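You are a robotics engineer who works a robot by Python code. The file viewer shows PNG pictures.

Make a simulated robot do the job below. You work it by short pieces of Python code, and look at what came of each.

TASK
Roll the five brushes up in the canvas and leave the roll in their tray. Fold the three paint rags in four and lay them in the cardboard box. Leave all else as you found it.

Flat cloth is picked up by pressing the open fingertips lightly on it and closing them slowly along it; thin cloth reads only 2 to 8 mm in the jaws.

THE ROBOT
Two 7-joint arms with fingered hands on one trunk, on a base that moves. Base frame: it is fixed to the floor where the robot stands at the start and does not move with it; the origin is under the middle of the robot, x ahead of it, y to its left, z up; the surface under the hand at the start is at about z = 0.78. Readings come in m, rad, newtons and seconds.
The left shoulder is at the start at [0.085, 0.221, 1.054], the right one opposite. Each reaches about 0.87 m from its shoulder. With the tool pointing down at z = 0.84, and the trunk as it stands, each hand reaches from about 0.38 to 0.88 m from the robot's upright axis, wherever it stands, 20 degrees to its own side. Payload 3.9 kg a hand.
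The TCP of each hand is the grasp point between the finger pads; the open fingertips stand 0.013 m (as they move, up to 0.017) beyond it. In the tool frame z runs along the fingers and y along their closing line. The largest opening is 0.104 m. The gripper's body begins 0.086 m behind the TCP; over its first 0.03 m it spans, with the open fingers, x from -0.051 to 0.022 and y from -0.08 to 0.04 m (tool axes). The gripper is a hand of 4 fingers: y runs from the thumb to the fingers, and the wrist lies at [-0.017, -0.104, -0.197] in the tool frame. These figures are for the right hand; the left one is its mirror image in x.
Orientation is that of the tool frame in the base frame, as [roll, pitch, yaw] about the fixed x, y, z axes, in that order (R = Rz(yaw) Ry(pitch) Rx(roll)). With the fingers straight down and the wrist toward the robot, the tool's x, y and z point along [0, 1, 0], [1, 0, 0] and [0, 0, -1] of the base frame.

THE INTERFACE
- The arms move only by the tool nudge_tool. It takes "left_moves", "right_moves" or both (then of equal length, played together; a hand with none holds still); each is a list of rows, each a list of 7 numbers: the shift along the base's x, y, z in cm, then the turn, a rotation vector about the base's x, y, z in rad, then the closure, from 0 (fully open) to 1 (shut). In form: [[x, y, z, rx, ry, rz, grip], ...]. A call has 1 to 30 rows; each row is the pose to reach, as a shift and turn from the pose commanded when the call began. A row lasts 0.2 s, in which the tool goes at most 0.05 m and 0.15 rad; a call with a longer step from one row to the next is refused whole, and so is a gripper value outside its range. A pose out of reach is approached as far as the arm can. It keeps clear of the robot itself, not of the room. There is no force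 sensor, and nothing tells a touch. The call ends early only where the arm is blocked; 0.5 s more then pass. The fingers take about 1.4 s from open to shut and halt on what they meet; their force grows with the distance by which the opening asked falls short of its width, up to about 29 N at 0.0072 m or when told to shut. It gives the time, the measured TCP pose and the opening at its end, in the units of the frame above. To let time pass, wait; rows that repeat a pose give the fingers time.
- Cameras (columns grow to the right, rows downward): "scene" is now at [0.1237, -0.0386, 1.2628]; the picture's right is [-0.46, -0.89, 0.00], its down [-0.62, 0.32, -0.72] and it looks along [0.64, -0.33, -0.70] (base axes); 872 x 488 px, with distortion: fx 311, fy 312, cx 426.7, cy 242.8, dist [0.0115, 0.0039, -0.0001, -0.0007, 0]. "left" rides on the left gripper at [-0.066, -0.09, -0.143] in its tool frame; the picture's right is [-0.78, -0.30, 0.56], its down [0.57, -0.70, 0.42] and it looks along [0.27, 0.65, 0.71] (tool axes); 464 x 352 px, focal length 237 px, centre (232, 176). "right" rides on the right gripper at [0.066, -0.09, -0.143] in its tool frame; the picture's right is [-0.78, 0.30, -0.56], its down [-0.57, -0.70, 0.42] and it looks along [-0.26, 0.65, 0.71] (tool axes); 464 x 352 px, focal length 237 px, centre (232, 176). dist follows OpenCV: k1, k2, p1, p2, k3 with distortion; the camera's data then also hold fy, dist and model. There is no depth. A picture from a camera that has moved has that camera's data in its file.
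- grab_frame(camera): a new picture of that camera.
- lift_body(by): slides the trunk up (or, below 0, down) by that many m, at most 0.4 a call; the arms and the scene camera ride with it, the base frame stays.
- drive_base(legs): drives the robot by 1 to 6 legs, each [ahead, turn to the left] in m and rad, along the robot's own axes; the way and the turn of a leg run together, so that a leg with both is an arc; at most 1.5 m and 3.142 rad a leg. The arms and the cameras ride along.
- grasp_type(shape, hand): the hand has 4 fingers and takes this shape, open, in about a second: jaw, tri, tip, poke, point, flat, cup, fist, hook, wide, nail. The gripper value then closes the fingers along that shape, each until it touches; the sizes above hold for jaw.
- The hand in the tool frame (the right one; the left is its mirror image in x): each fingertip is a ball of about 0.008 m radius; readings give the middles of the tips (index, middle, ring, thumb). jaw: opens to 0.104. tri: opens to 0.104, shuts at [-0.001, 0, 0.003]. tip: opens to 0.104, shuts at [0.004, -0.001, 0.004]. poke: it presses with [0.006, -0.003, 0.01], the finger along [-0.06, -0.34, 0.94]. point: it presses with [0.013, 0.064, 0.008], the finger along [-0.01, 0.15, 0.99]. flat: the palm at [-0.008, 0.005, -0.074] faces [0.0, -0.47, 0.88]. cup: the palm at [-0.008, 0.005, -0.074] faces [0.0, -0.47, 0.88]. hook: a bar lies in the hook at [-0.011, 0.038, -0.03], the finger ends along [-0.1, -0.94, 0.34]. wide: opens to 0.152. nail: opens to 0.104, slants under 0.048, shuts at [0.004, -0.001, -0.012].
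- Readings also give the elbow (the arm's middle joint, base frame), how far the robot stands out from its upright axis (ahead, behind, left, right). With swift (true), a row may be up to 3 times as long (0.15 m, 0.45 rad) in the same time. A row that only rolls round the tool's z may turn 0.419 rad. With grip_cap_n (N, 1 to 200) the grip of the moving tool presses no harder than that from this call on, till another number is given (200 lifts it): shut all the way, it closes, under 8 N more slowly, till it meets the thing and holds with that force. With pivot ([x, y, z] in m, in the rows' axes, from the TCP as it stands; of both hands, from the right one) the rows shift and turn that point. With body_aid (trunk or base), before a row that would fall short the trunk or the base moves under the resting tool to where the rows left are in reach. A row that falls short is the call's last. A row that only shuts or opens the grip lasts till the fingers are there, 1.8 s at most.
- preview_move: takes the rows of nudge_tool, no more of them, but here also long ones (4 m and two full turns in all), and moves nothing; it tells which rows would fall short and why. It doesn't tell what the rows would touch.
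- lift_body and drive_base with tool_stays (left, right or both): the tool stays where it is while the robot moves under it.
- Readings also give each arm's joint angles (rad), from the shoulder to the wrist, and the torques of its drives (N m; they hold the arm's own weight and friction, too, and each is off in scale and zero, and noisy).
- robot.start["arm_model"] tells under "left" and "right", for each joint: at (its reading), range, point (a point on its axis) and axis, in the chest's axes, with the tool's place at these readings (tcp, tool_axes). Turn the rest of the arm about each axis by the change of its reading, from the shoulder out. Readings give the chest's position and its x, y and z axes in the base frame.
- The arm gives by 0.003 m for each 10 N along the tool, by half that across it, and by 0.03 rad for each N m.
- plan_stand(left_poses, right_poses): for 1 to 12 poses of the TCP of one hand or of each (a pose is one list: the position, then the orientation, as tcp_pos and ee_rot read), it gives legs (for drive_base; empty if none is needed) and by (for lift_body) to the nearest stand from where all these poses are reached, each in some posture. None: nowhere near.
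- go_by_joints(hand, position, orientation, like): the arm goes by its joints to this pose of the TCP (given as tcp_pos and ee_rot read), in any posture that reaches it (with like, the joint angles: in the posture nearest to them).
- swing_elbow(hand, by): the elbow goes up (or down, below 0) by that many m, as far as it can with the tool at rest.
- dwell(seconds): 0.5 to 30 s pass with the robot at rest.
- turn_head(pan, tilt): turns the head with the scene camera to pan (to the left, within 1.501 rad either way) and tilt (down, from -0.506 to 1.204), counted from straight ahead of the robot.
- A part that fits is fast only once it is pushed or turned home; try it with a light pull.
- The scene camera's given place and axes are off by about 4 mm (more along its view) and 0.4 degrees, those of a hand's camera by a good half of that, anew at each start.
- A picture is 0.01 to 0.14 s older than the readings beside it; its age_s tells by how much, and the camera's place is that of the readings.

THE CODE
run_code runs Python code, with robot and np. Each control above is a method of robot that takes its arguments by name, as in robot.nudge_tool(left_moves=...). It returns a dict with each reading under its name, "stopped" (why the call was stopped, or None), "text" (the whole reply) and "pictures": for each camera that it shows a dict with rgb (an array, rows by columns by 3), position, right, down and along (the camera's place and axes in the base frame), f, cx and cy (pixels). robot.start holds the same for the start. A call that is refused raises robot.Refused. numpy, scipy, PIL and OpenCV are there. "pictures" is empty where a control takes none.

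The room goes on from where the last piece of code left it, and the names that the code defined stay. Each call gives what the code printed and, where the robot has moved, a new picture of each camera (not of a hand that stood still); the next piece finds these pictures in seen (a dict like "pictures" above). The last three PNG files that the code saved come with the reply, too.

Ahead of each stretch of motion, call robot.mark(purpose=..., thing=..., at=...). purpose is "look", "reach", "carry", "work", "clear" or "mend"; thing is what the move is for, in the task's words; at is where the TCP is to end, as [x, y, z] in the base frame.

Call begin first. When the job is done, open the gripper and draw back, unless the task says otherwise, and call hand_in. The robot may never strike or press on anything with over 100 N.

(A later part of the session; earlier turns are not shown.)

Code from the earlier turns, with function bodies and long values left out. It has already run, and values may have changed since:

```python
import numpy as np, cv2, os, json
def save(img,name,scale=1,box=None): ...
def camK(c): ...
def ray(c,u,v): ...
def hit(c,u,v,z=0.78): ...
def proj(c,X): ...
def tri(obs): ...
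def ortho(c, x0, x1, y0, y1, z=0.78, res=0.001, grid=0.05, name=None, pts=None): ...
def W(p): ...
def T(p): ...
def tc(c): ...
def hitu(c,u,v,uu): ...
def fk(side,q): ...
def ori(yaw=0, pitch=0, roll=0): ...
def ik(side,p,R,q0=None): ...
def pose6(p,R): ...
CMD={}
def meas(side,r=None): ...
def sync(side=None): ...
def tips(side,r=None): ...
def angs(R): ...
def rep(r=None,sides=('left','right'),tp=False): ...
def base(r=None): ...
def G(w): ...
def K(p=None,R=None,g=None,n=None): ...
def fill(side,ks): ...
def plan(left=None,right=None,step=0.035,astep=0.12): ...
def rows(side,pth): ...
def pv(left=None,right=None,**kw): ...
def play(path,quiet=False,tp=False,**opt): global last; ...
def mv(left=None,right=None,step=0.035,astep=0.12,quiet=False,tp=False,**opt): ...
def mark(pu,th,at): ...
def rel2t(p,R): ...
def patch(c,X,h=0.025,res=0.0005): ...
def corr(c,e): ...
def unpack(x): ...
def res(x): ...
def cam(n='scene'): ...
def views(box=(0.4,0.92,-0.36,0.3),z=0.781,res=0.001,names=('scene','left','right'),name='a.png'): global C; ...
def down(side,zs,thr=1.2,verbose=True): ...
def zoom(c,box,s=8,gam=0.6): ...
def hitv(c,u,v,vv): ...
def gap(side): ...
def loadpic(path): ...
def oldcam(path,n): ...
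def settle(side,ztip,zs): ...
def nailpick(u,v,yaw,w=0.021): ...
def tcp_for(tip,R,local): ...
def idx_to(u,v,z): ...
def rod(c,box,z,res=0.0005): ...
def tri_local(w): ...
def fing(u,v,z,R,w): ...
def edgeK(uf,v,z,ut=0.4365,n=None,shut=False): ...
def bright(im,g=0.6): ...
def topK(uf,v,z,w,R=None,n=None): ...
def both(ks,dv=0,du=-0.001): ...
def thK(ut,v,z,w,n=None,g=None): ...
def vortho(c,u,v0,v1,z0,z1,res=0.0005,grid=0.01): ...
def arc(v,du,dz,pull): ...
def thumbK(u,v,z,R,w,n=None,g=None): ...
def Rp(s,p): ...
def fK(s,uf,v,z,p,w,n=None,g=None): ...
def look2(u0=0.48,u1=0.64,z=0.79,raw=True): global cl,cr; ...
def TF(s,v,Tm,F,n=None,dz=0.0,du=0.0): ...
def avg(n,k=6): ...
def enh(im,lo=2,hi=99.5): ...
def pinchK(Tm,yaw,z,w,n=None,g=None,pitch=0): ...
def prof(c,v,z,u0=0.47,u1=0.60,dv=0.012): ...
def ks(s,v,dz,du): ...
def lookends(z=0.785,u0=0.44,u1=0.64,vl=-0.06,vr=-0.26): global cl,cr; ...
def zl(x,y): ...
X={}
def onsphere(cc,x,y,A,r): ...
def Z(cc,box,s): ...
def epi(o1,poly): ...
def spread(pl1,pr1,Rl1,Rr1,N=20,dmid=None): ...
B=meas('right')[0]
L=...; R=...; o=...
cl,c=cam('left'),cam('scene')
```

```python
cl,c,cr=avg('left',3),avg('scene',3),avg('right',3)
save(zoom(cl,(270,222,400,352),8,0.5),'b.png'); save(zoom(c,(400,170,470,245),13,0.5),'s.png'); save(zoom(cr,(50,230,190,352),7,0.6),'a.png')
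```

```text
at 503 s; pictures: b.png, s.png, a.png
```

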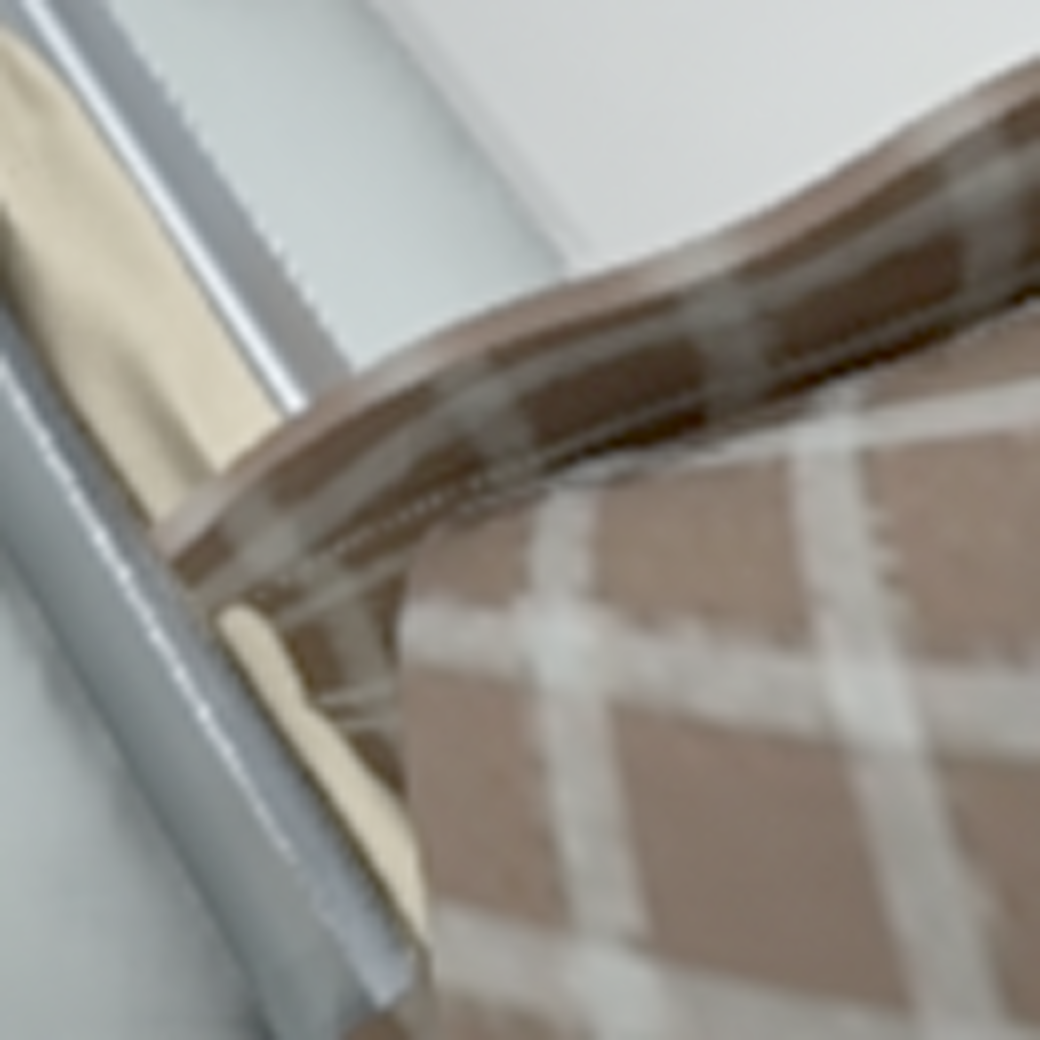

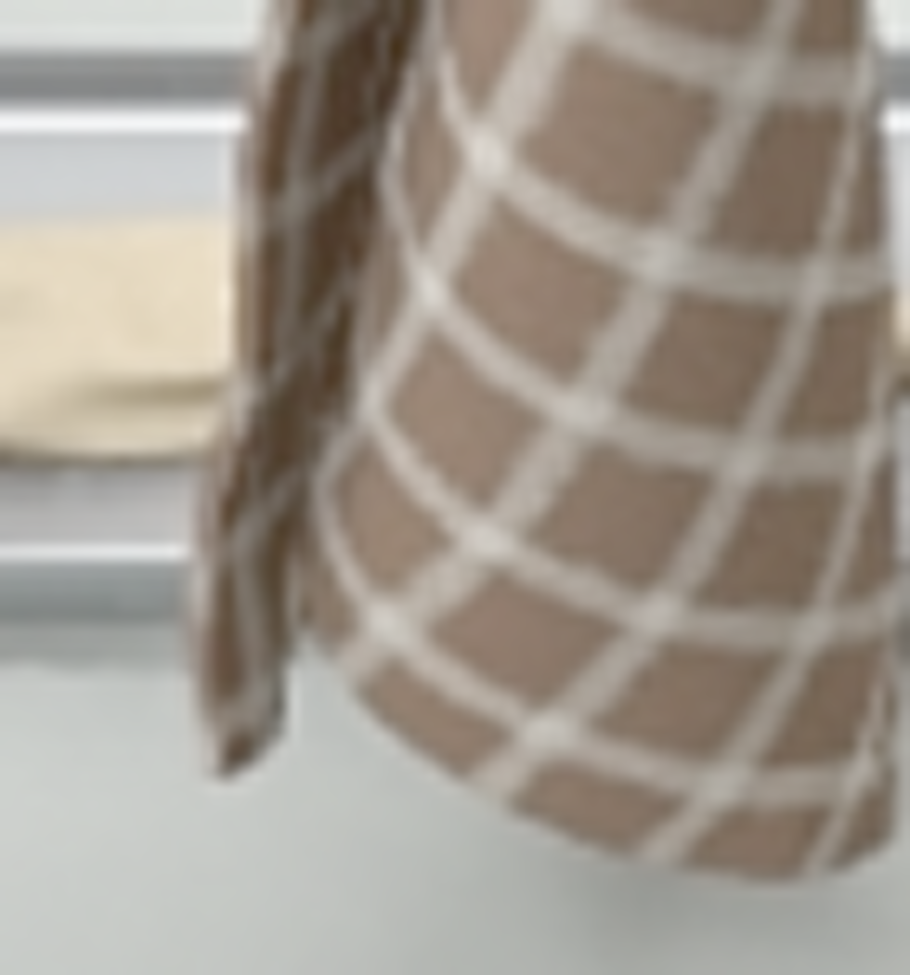

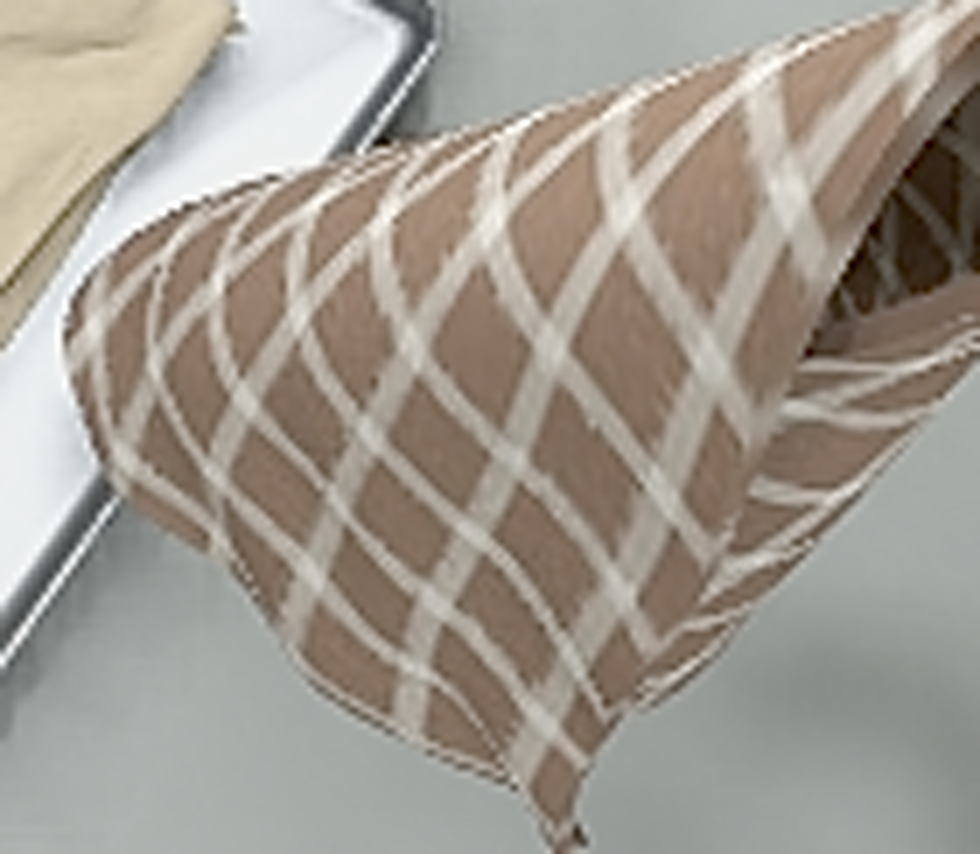

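```python
zl=Z(cl,(270,222),8);zs=Z(c,(400,170),13);zr=Z(cr,(50,230),7)
P={'tip':[zl(160,550),zs(222,775)],'tip3':[zl(160,550),zs(222,775),zr(575,860)],'x1':[zl(270,550),zs(255,700)],'x2':[zl(470,405),zs(238,545)],'x3':[zl(715,315),zs(280,370)],'C':[zl(570,650),zs(385,620)],'C2':[zl(865,700),zs(490,545)]}
for k,o in P.items():
    X[k],e=tri(o);print(k,X[k].round(4),np.round(e,4))
poly=[zl(*p) for p in((155,535),(260,450),(370,365),(500,310),(700,250),(950,110))]
for p in((205,690),(200,560),(225,400)): print(epi(zs(*p),poly))
```

```text
tip [0.6035 0.0426 0.8736] [0.0009 0.0009]
tip3 [0.6024 0.0438 0.8743] [0.0021 0.0006 0.0025]
x1 [0.6131 0.0367 0.8815] [0.0013 0.0013]
x2 [0.6221 0.039  0.91  ] [0.0015 0.0015]
x3 [0.6355 0.0329 0.9366] [0.0007 0.0007]
C [0.6066 0.015  0.9095] [0.0017 0.0017]
C2 [0.6015 0.0001 0.9338] [0.0007 0.0007]
(array([0.6005, 0.0455, 0.8996]), 0.0)
(array([0.628 , 0.047 , 0.8996]), 0.0001)
(array([0.7295, 0.0467, 0.8296]), 0.0)
at 503 s; pictures: none, as the robot has not moved
```

```python
Rb=ori(78,0,-80)
L=[K([0.575,0.056,0.895],Rb,G(0.034),4),K([0.626,0.049,0.892],Rb,G(0.032),4)]
o=pv(L)
if 'every row' in o['text']: mv(L,tp=True)
cl,c=cam('left'),cam('scene')
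save(zoom(cl,(160,130,380,350),4.5,0.5),'b.png'); save(zoom(c,(380,170,480,270),9,0.5),'s.png')
```

```text
every row is in reach
left fingertips at the last pose, as now bent (base frame): [[0.634, -0.068, 0.903], [0.631, -0.066, 0.883], [0.562, -0.073, 0.874], [0.608, -0.119, 0.894]]
left tcp [0.6229 0.0477 0.8942] err mm [-3.1 -1.3  2.2] ypr [ 77.6   0.5 -79.8] w 0.0312 elbow [0.25 0.3  0.94]
   tips [[0.6327, 0.0695, 0.9024], [0.6298, 0.0709, 0.8831], [0.5647, 0.0529, 0.8736], [0.6199, 0.0224, 0.8936]] 
   q [0.354, 0.297, -0.988, 1.815, 2.168, 1.599, -0.265] tau [8.23, -0.9, 4.82, 7.36, -0.78, -0.08, 0.09]
at 505 s; pictures: scene, left, b.png, s.png
```

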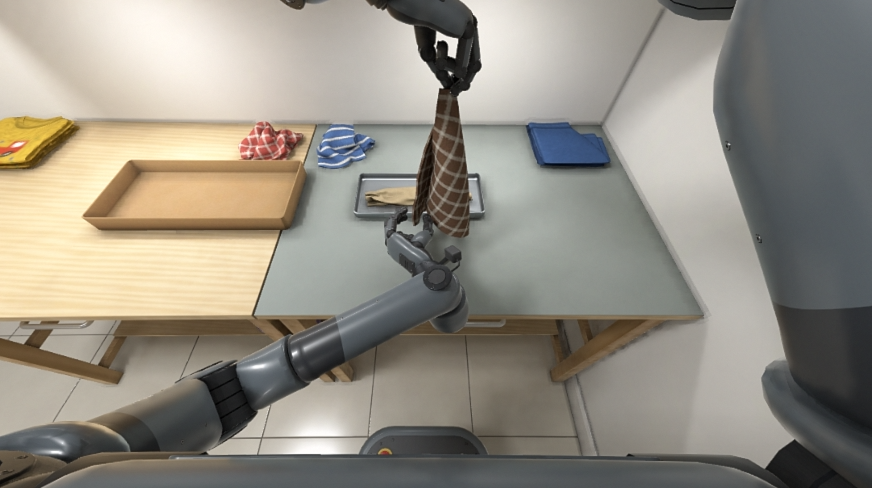

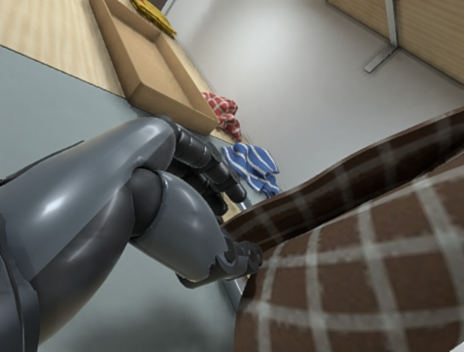

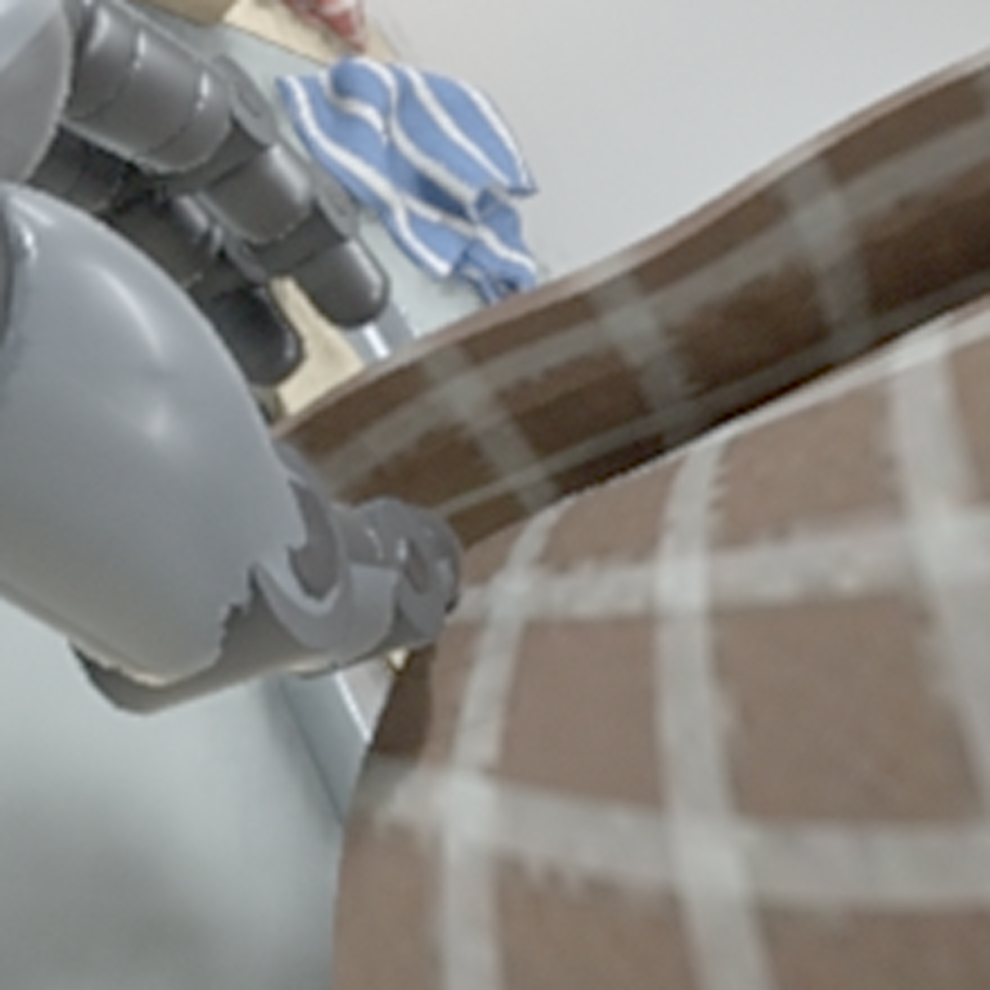

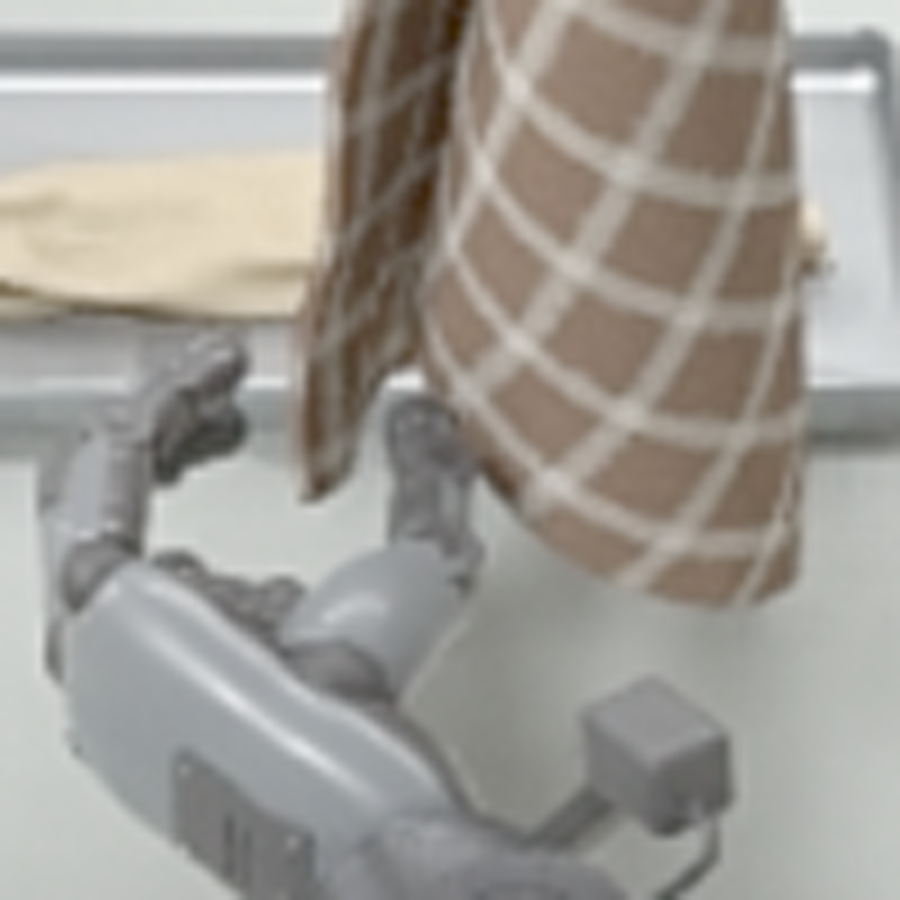

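```python
zl=Z(cl,(160,130),4.5);zs=Z(c,(380,170),9)
print(tri([zl(470,400),zs(328,335)]))
mv([K([0.635,0.052,0.892],Rb,G(0.022),2),K([0.636,0.05,0.892],Rb,1.0,3),K(n=1)],tp=True);print(gap('left'))
cl,c=cam('left'),cam('scene')
save(zoom(cl,(160,130,380,350),4.5,0.5),'b.png'); save(zoom(c,(380,170,480,270),9,0.5),'s.png')
```

```text
(array([0.6416, 0.043 , 0.9052]), [0.002359647935904902, 0.002359647935905001])
left tcp [0.6315 0.0489 0.8945] err mm [-4.5 -1.1  2.5] ypr [ 77.6   0.5 -79.7] w 0.0064 elbow [0.26 0.3  0.95]
   tips [[0.6392, 0.0581, 0.9011], [0.6338, 0.0569, 0.8833], [0.5648, 0.0556, 0.8759], [0.6314, 0.0431, 0.8956]] 
   q [0.365, 0.29, -0.97, 1.791, 2.176, 1.581, -0.264] tau [9.12, -2.24, 5.24, 7.07, -0.83, -0.15, 0.13]
[ 0.0003 -0.002  -0.0175]
at 509 s; pictures: scene, left, b.png, s.png
```

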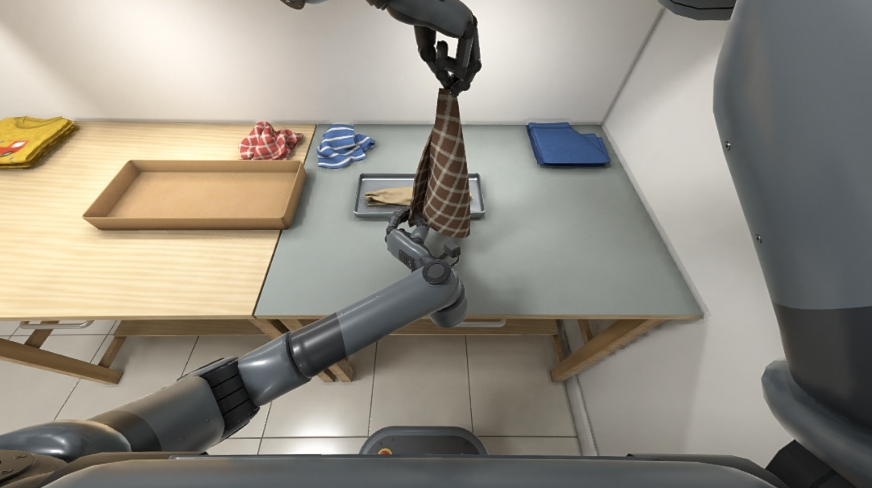

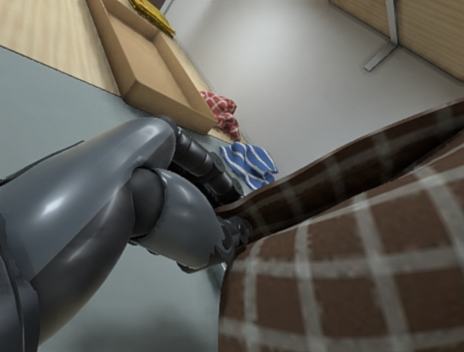

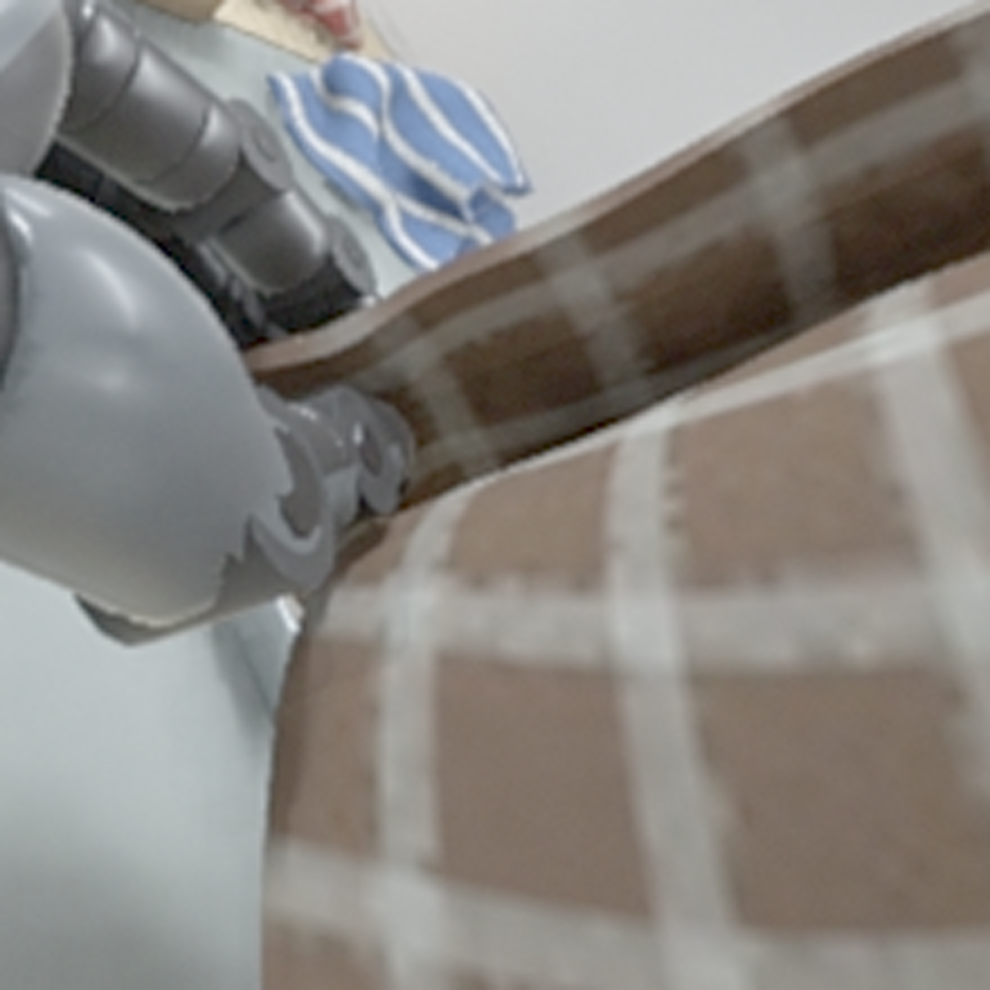

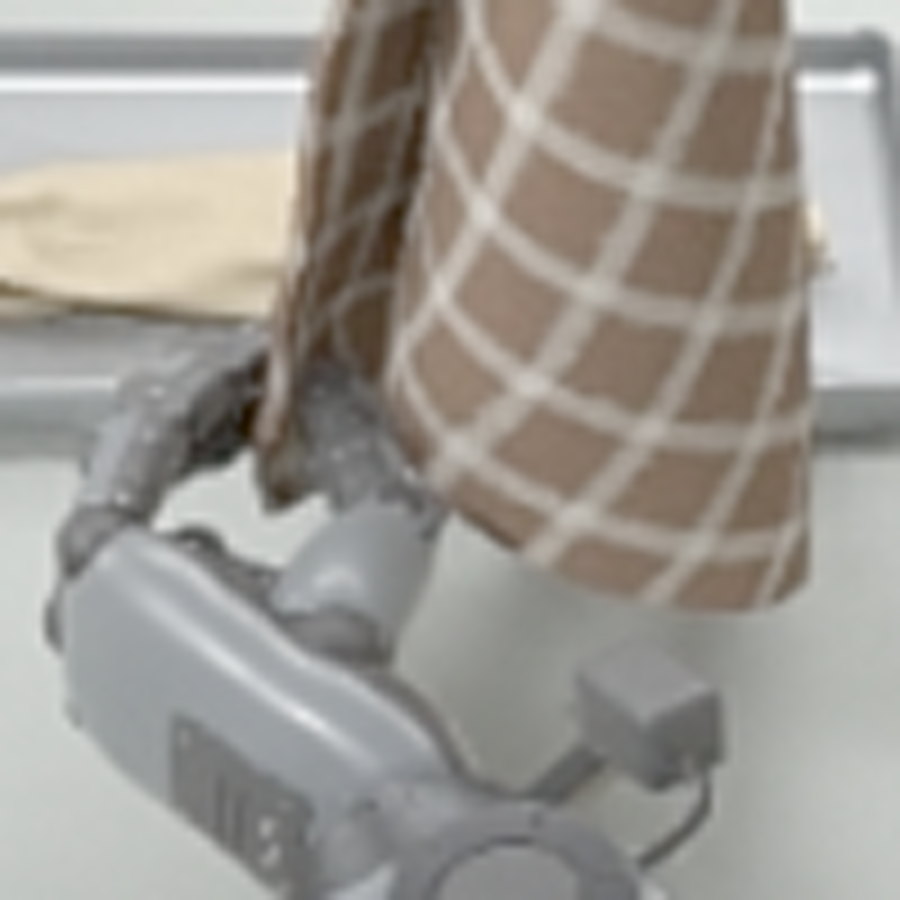

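```python
mark('work','brown rag',[0.66,-0.10,1.115])
L,R=spread([0.665,0.166,1.115],[0.665,-0.10,1.115],ori(0,22,-10),ori(0,22,10),22)
o=pv(L,R)
if 'every row' in o['text']: mv(L,R,tp=True);print(gap('left'),gap('right'))
cl,cr,c=cam('left'),cam('right'),cam('scene')
save(np.hstack([bright(cl['rgb']),bright(cr['rgb'])]),'b.png',1.7); save(zoom(c,(290,40,570,300),4,0.6),'s.png')
```

```text
left hand would fall short: row 13, 14, 15, 16, 17, 18, 19, 20, 21, 22 (row 13: joint 5 at its end (1 is at the shoulder); short by 0.012 m and 0.07 rad; another posture of the arm reaches the last pose; with body_aid the robot looks for a place from which the rows are in reach)
left fingertips at the last pose, as now bent (base frame): [[0.691, 0.004, 1.119], [0.692, 0.024, 1.117], [0.662, 0.059, 1.168], [0.676, 0.014, 1.114]]
right fingertips at the last pose, as now bent (base frame): [[0.63, -0.238, 1.118], [0.631, -0.257, 1.115], [0.588, -0.276, 1.169], [0.623, -0.246, 1.117]]
at 509 s; pictures: scene, b.png, s.png
```

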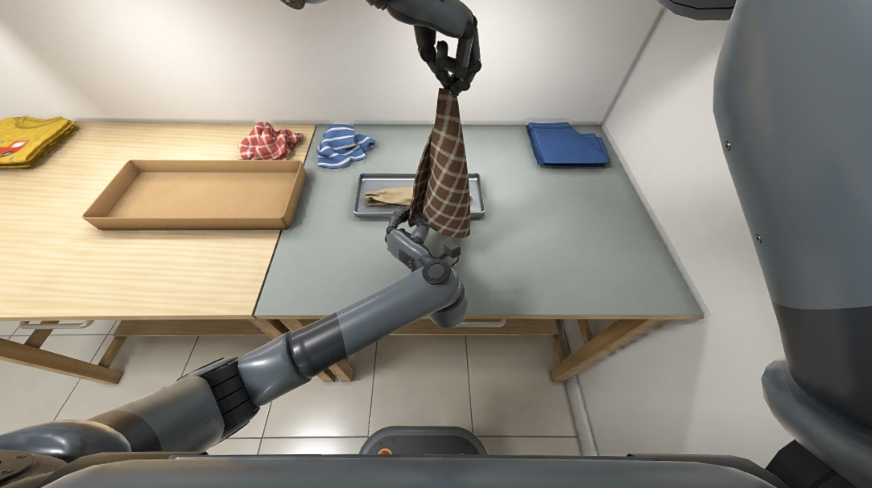

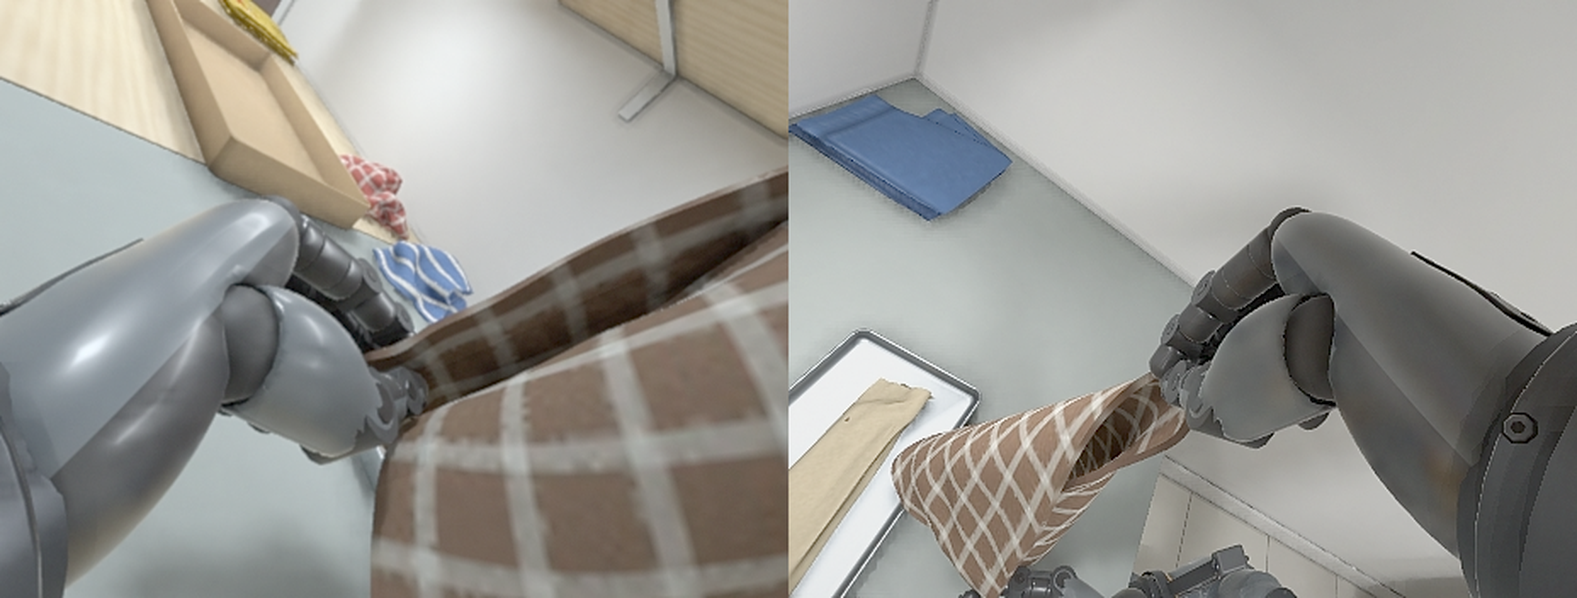

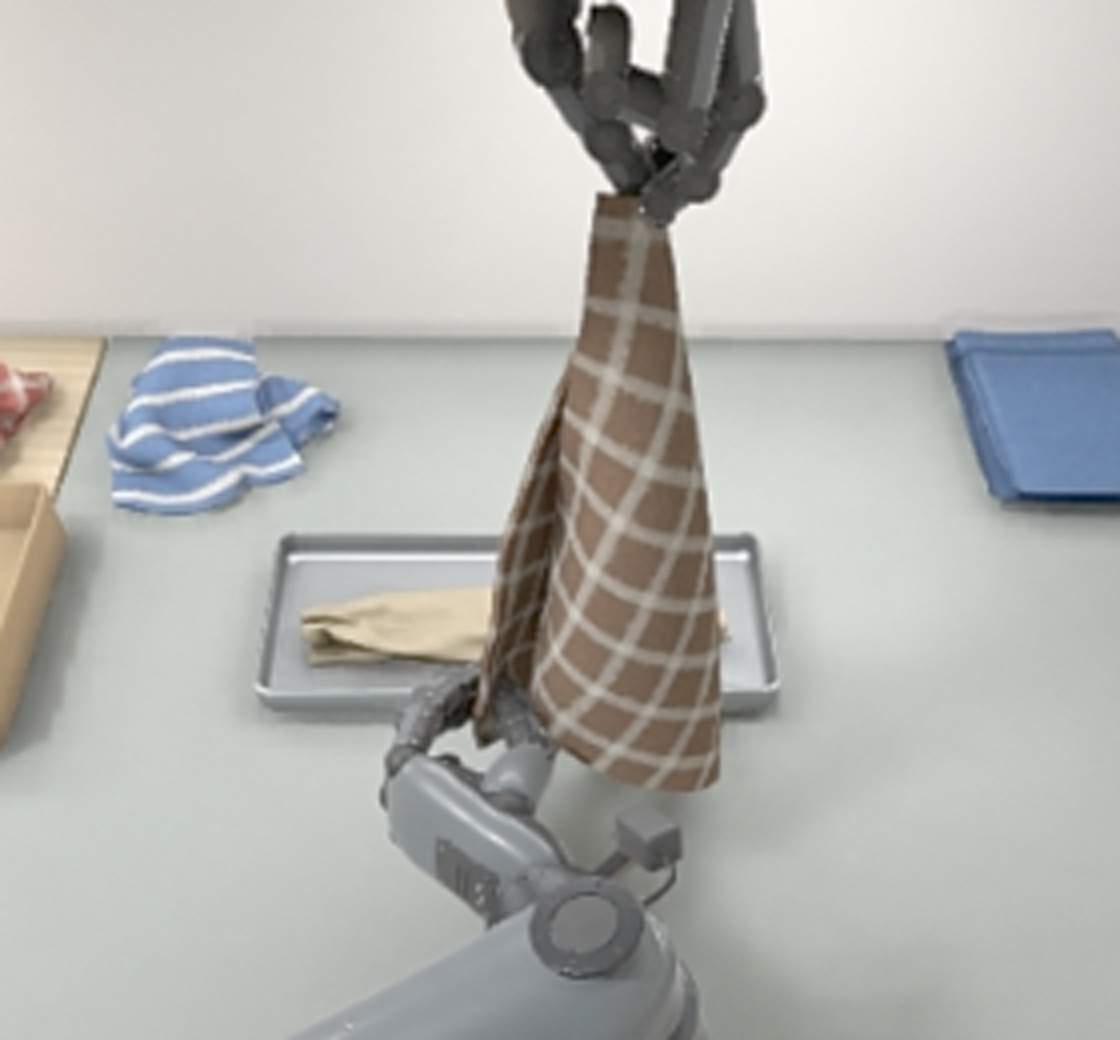

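```python
def spread2(start,pl1,pr1,Rl1,Rr1,N,slack=0.012):
    sv={s:list(CMD[s]) for s in CMD}
    CMD['left'][:2]=[np.array(start[0]),start[2]];CMD['right'][:2]=[np.array(start[1]),start[3]]
    out=spread(pl1,pr1,Rl1,Rr1,N)
    for s in sv: CMD[s]=sv[s]
    return out
cands=[]
for yl,rl in((0,-75),(-10,-70),(10,-70),(-20,-70)):
    st=([0.66,0.115,0.945],[0.66,-0.035,1.16],ori(yl,0,rl),ori(-10,22,8))
    L2,R2=spread2(st,[0.665,0.166,1.115],[0.665,-0.10,1.115],ori(0,22,-10),ori(0,22,10),15)
    L=[K(st[0],st[2],None,13)]+L2;R=[K(st[1],st[3],None,13)]+R2
    o=pv(L,R)
    if 'every row' in o['text']: break
```

```text
every row is in reach
left fingertips at the last pose, as now bent (base frame): [[0.691, 0.004, 1.119], [0.692, 0.024, 1.117], [0.663, 0.059, 1.169], [0.676, 0.014, 1.114]]
right fingertips at the last pose, as now bent (base frame): [[0.63, -0.238, 1.118], [0.631, -0.257, 1.115], [0.588, -0.276, 1.169], [0.623, -0.246, 1.117]]
at 511 s; pictures: scene
```

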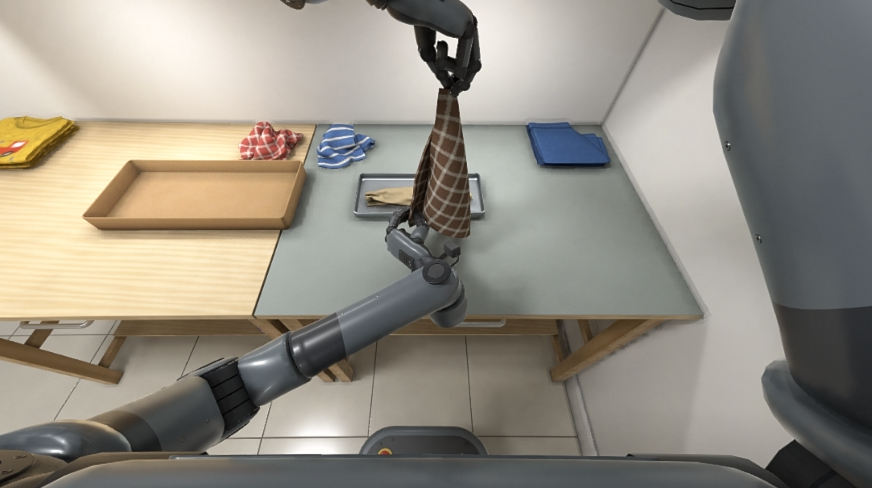

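```python
mv(L,R,tp=True);print(gap('left'),gap('right'))
cl,cr,c=cam('left'),cam('right'),cam('scene')
save(np.hstack([bright(cl['rgb']),bright(cr['rgb'])]),'b.png',1.7); save(zoom(c,(290,40,570,300),4,0.6),'s.png')
```

```text
left tcp [0.6612 0.1681 1.1166] err mm [-3.8  2.1  1.6] ypr [-0.1 22.  -9.9] w 0.0018 elbow [0.31 0.48 1.14]
   tips [[0.6727, 0.1606, 1.1178], [0.6694, 0.179, 1.1141], [0.6343, 0.2081, 1.168], [0.6558, 0.1665, 1.1125]] 
   q [0.737, 1.121, -0.656, 2.283, 0.497, -1.281, 1.302] tau [11.11, 5.65, 10.18, 1.55, -1.34, 0.52, 0.31]
right tcp [ 0.6624 -0.1017  1.1186] err mm [-2.6 -1.7  3.6] ypr [-0.  21.9  9.7] w 0.0 elbow [ 0.29 -0.41  1.37]
   tips [[0.6692, -0.0948, 1.1194], [0.6707, -0.1125, 1.1158], [0.635, -0.141, 1.1705], [0.6631, -0.1024, 1.1182]] 
   q [2.1, 1.405, -2.185, 2.304, 0.508, -0.822, 2.005] tau [13.4, -1.25, 8.58, -3.23, -0.97, -0.07, -0.08]
[ 0.0012 -0.002  -0.0129] [-0.0104 -0.0092 -0.0205]
at 521 s; pictures: scene, right, left, b.png, s.png
```

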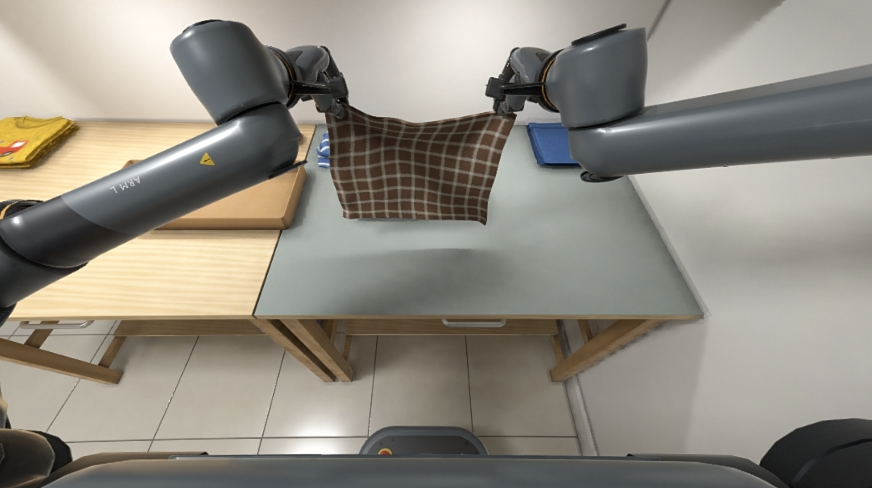

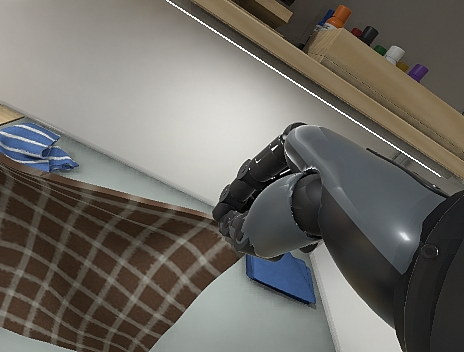

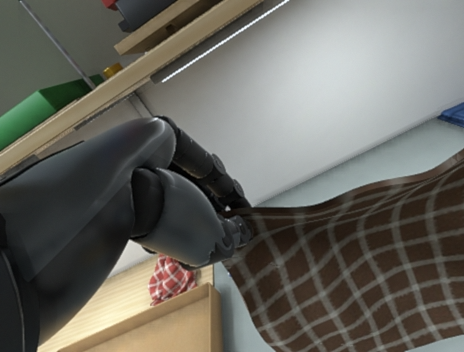

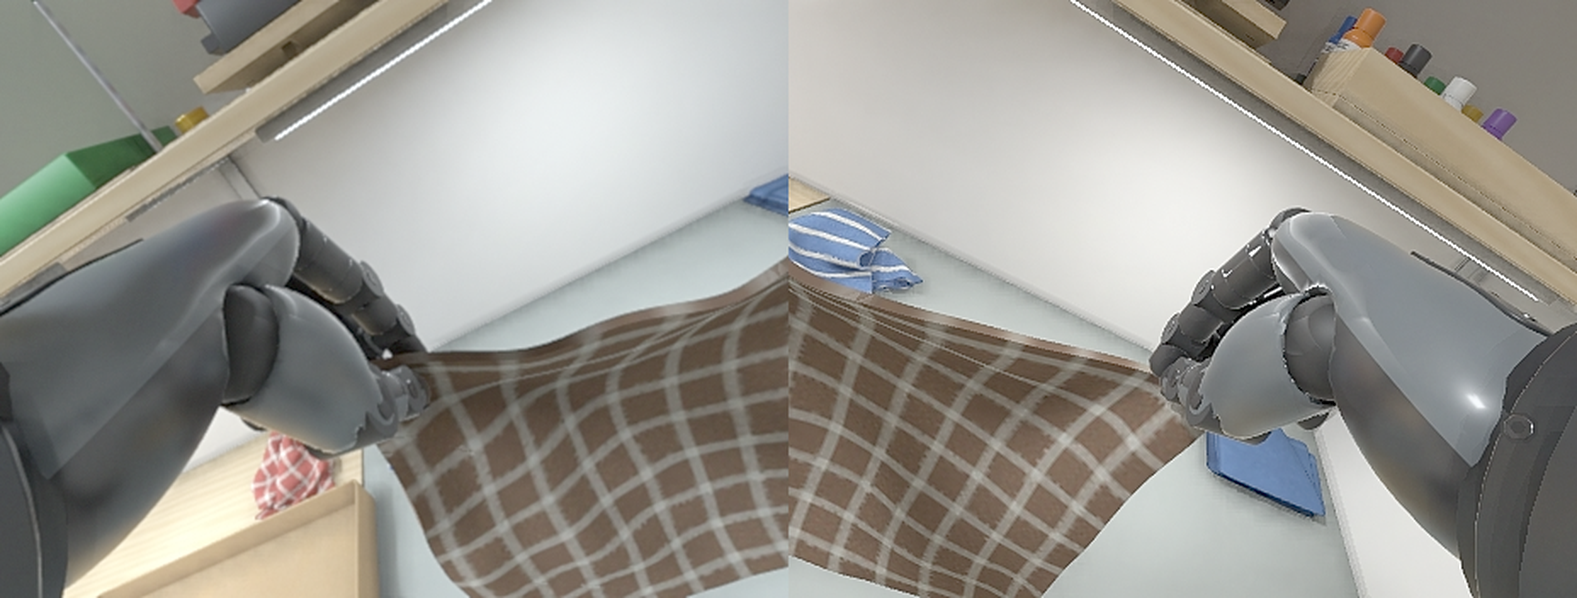

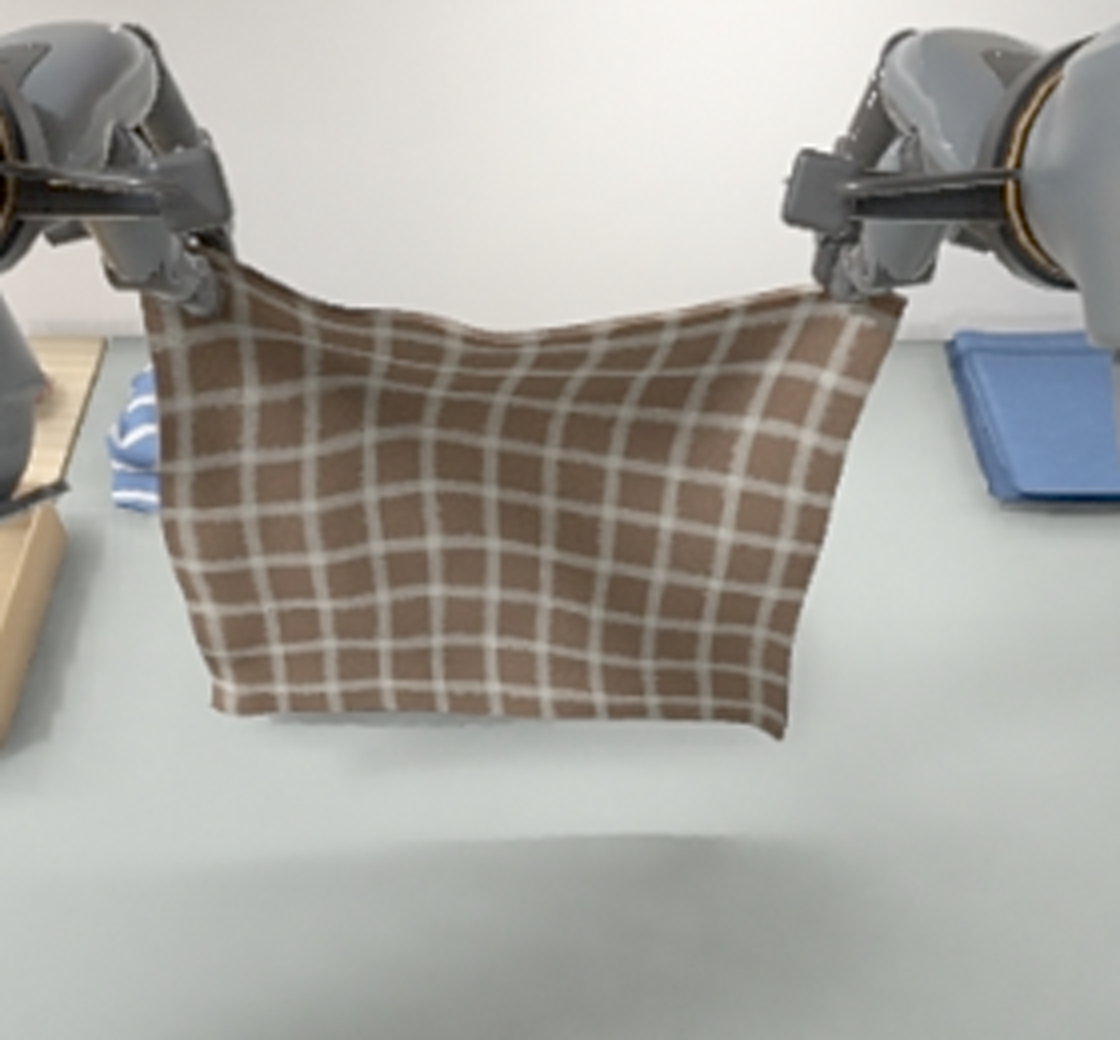

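```python
c=avg('scene',3)
save(bright(vortho(c,0.663,-0.18,0.25,0.77,1.17,0.0005,0.02)),'a.png',1.2)
mark('look','cardboard box',[0.665,0.166,1.115])
last=robot.turn_head(pan=1.45,tilt=0.85)
c=cam('scene');save(c['rgb'],'s.png',1.5)
```

```text
at 525 s; pictures: scene, a.png, s.png
```

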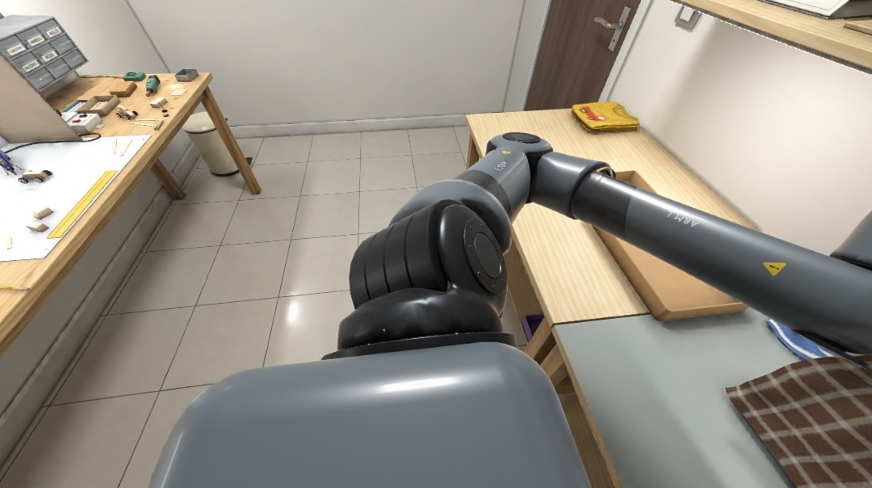

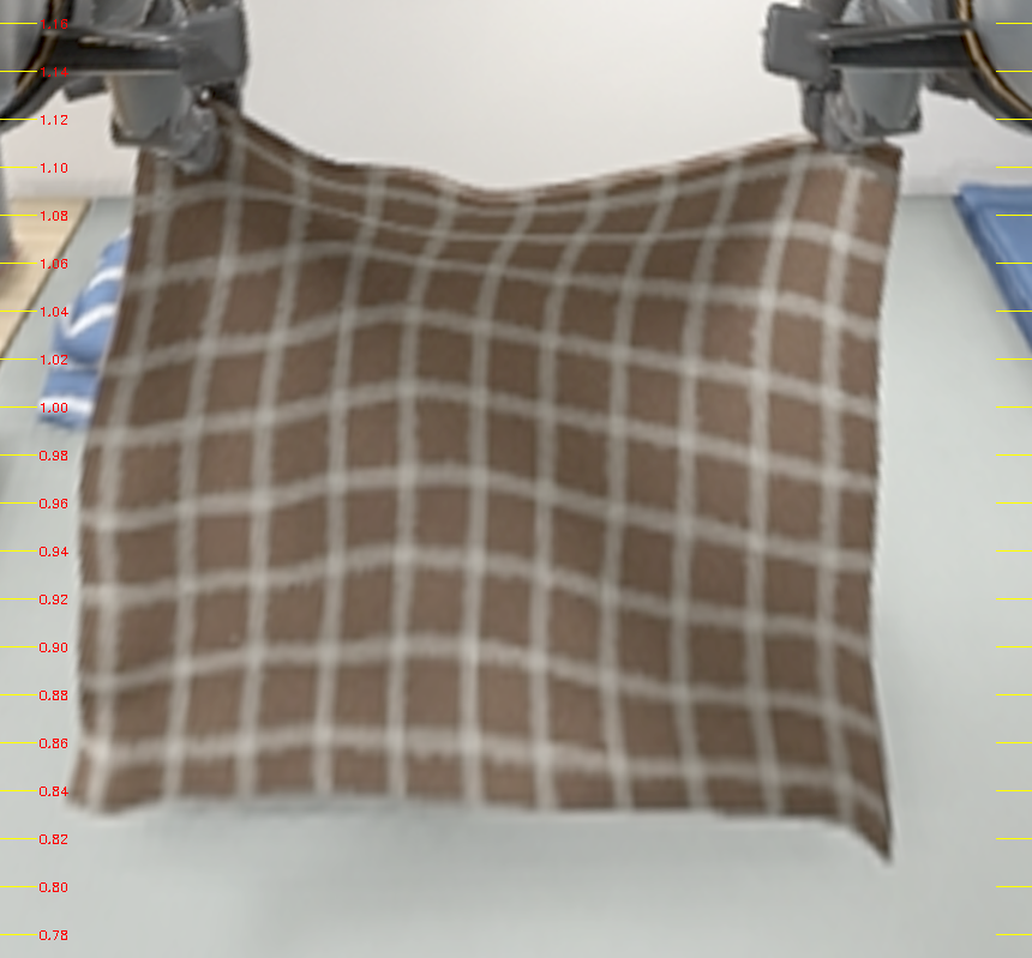

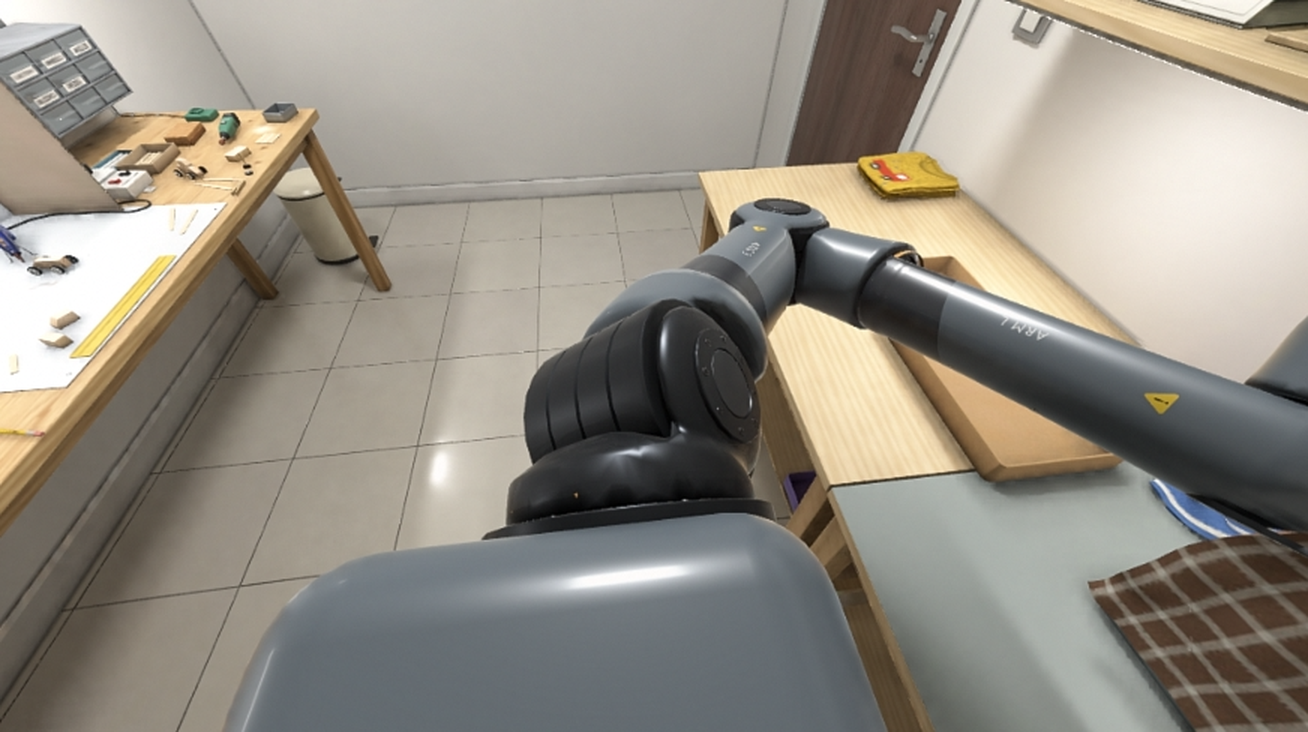

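```python
print(hit(c,5,345,0.78),hit(c,210,82,0.78))
last=robot.turn_head(pan=0.0,tilt=0.95)
mark('carry','brown rag',[0.665,0.35,1.145])
mv([K([0.665,0.170,1.15],ori(0,18,-8),None,3)],[K([0.665,-0.103,1.15],ori(0,18,8),None,3)])
last=robot.drive_base(legs=[[0.0,1.56],[0.45,0.0],[0.0,-1.565]]); sync(); print(last['stopped'],base()); rep();print(gap('left'),gap('right'))
c=cam('scene');save(c['rgb'],'s.png',1.5)
```

```text
[-0.6883  0.4759  0.78  ] [-0.7134  1.7752  0.78  ]
left tcp [0.662  0.1697 1.1529] err mm [-3.  -0.3  2.9] ypr [-0.1 18.3 -7.7] w 0.0018 elbow [0.32 0.47 1.16]
right tcp [ 0.6624 -0.102   1.1521] err mm [-2.6  1.   2.1] ypr [ 0.  17.9  8.2] w 0.0 elbow [ 0.28 -0.4   1.38]
None [0.0705 0.4691 0.0064]
left tcp [0.6674 0.616  1.1525] err mm [0. 0. 0.] ypr [ 0.1 18.2 -7.8] w 0.0008 elbow [0.33 0.92 1.16]
right tcp [0.6701 0.3459 1.1517] err mm [0. 0. 0.] ypr [ 0.6 18.1  7.9] w 0.0 elbow [0.29 0.04 1.38]
[ 0.0003 -0.002  -0.0129] [-0.0122 -0.011  -0.0223]
at 539 s; pictures: scene, right, left, s.png
```

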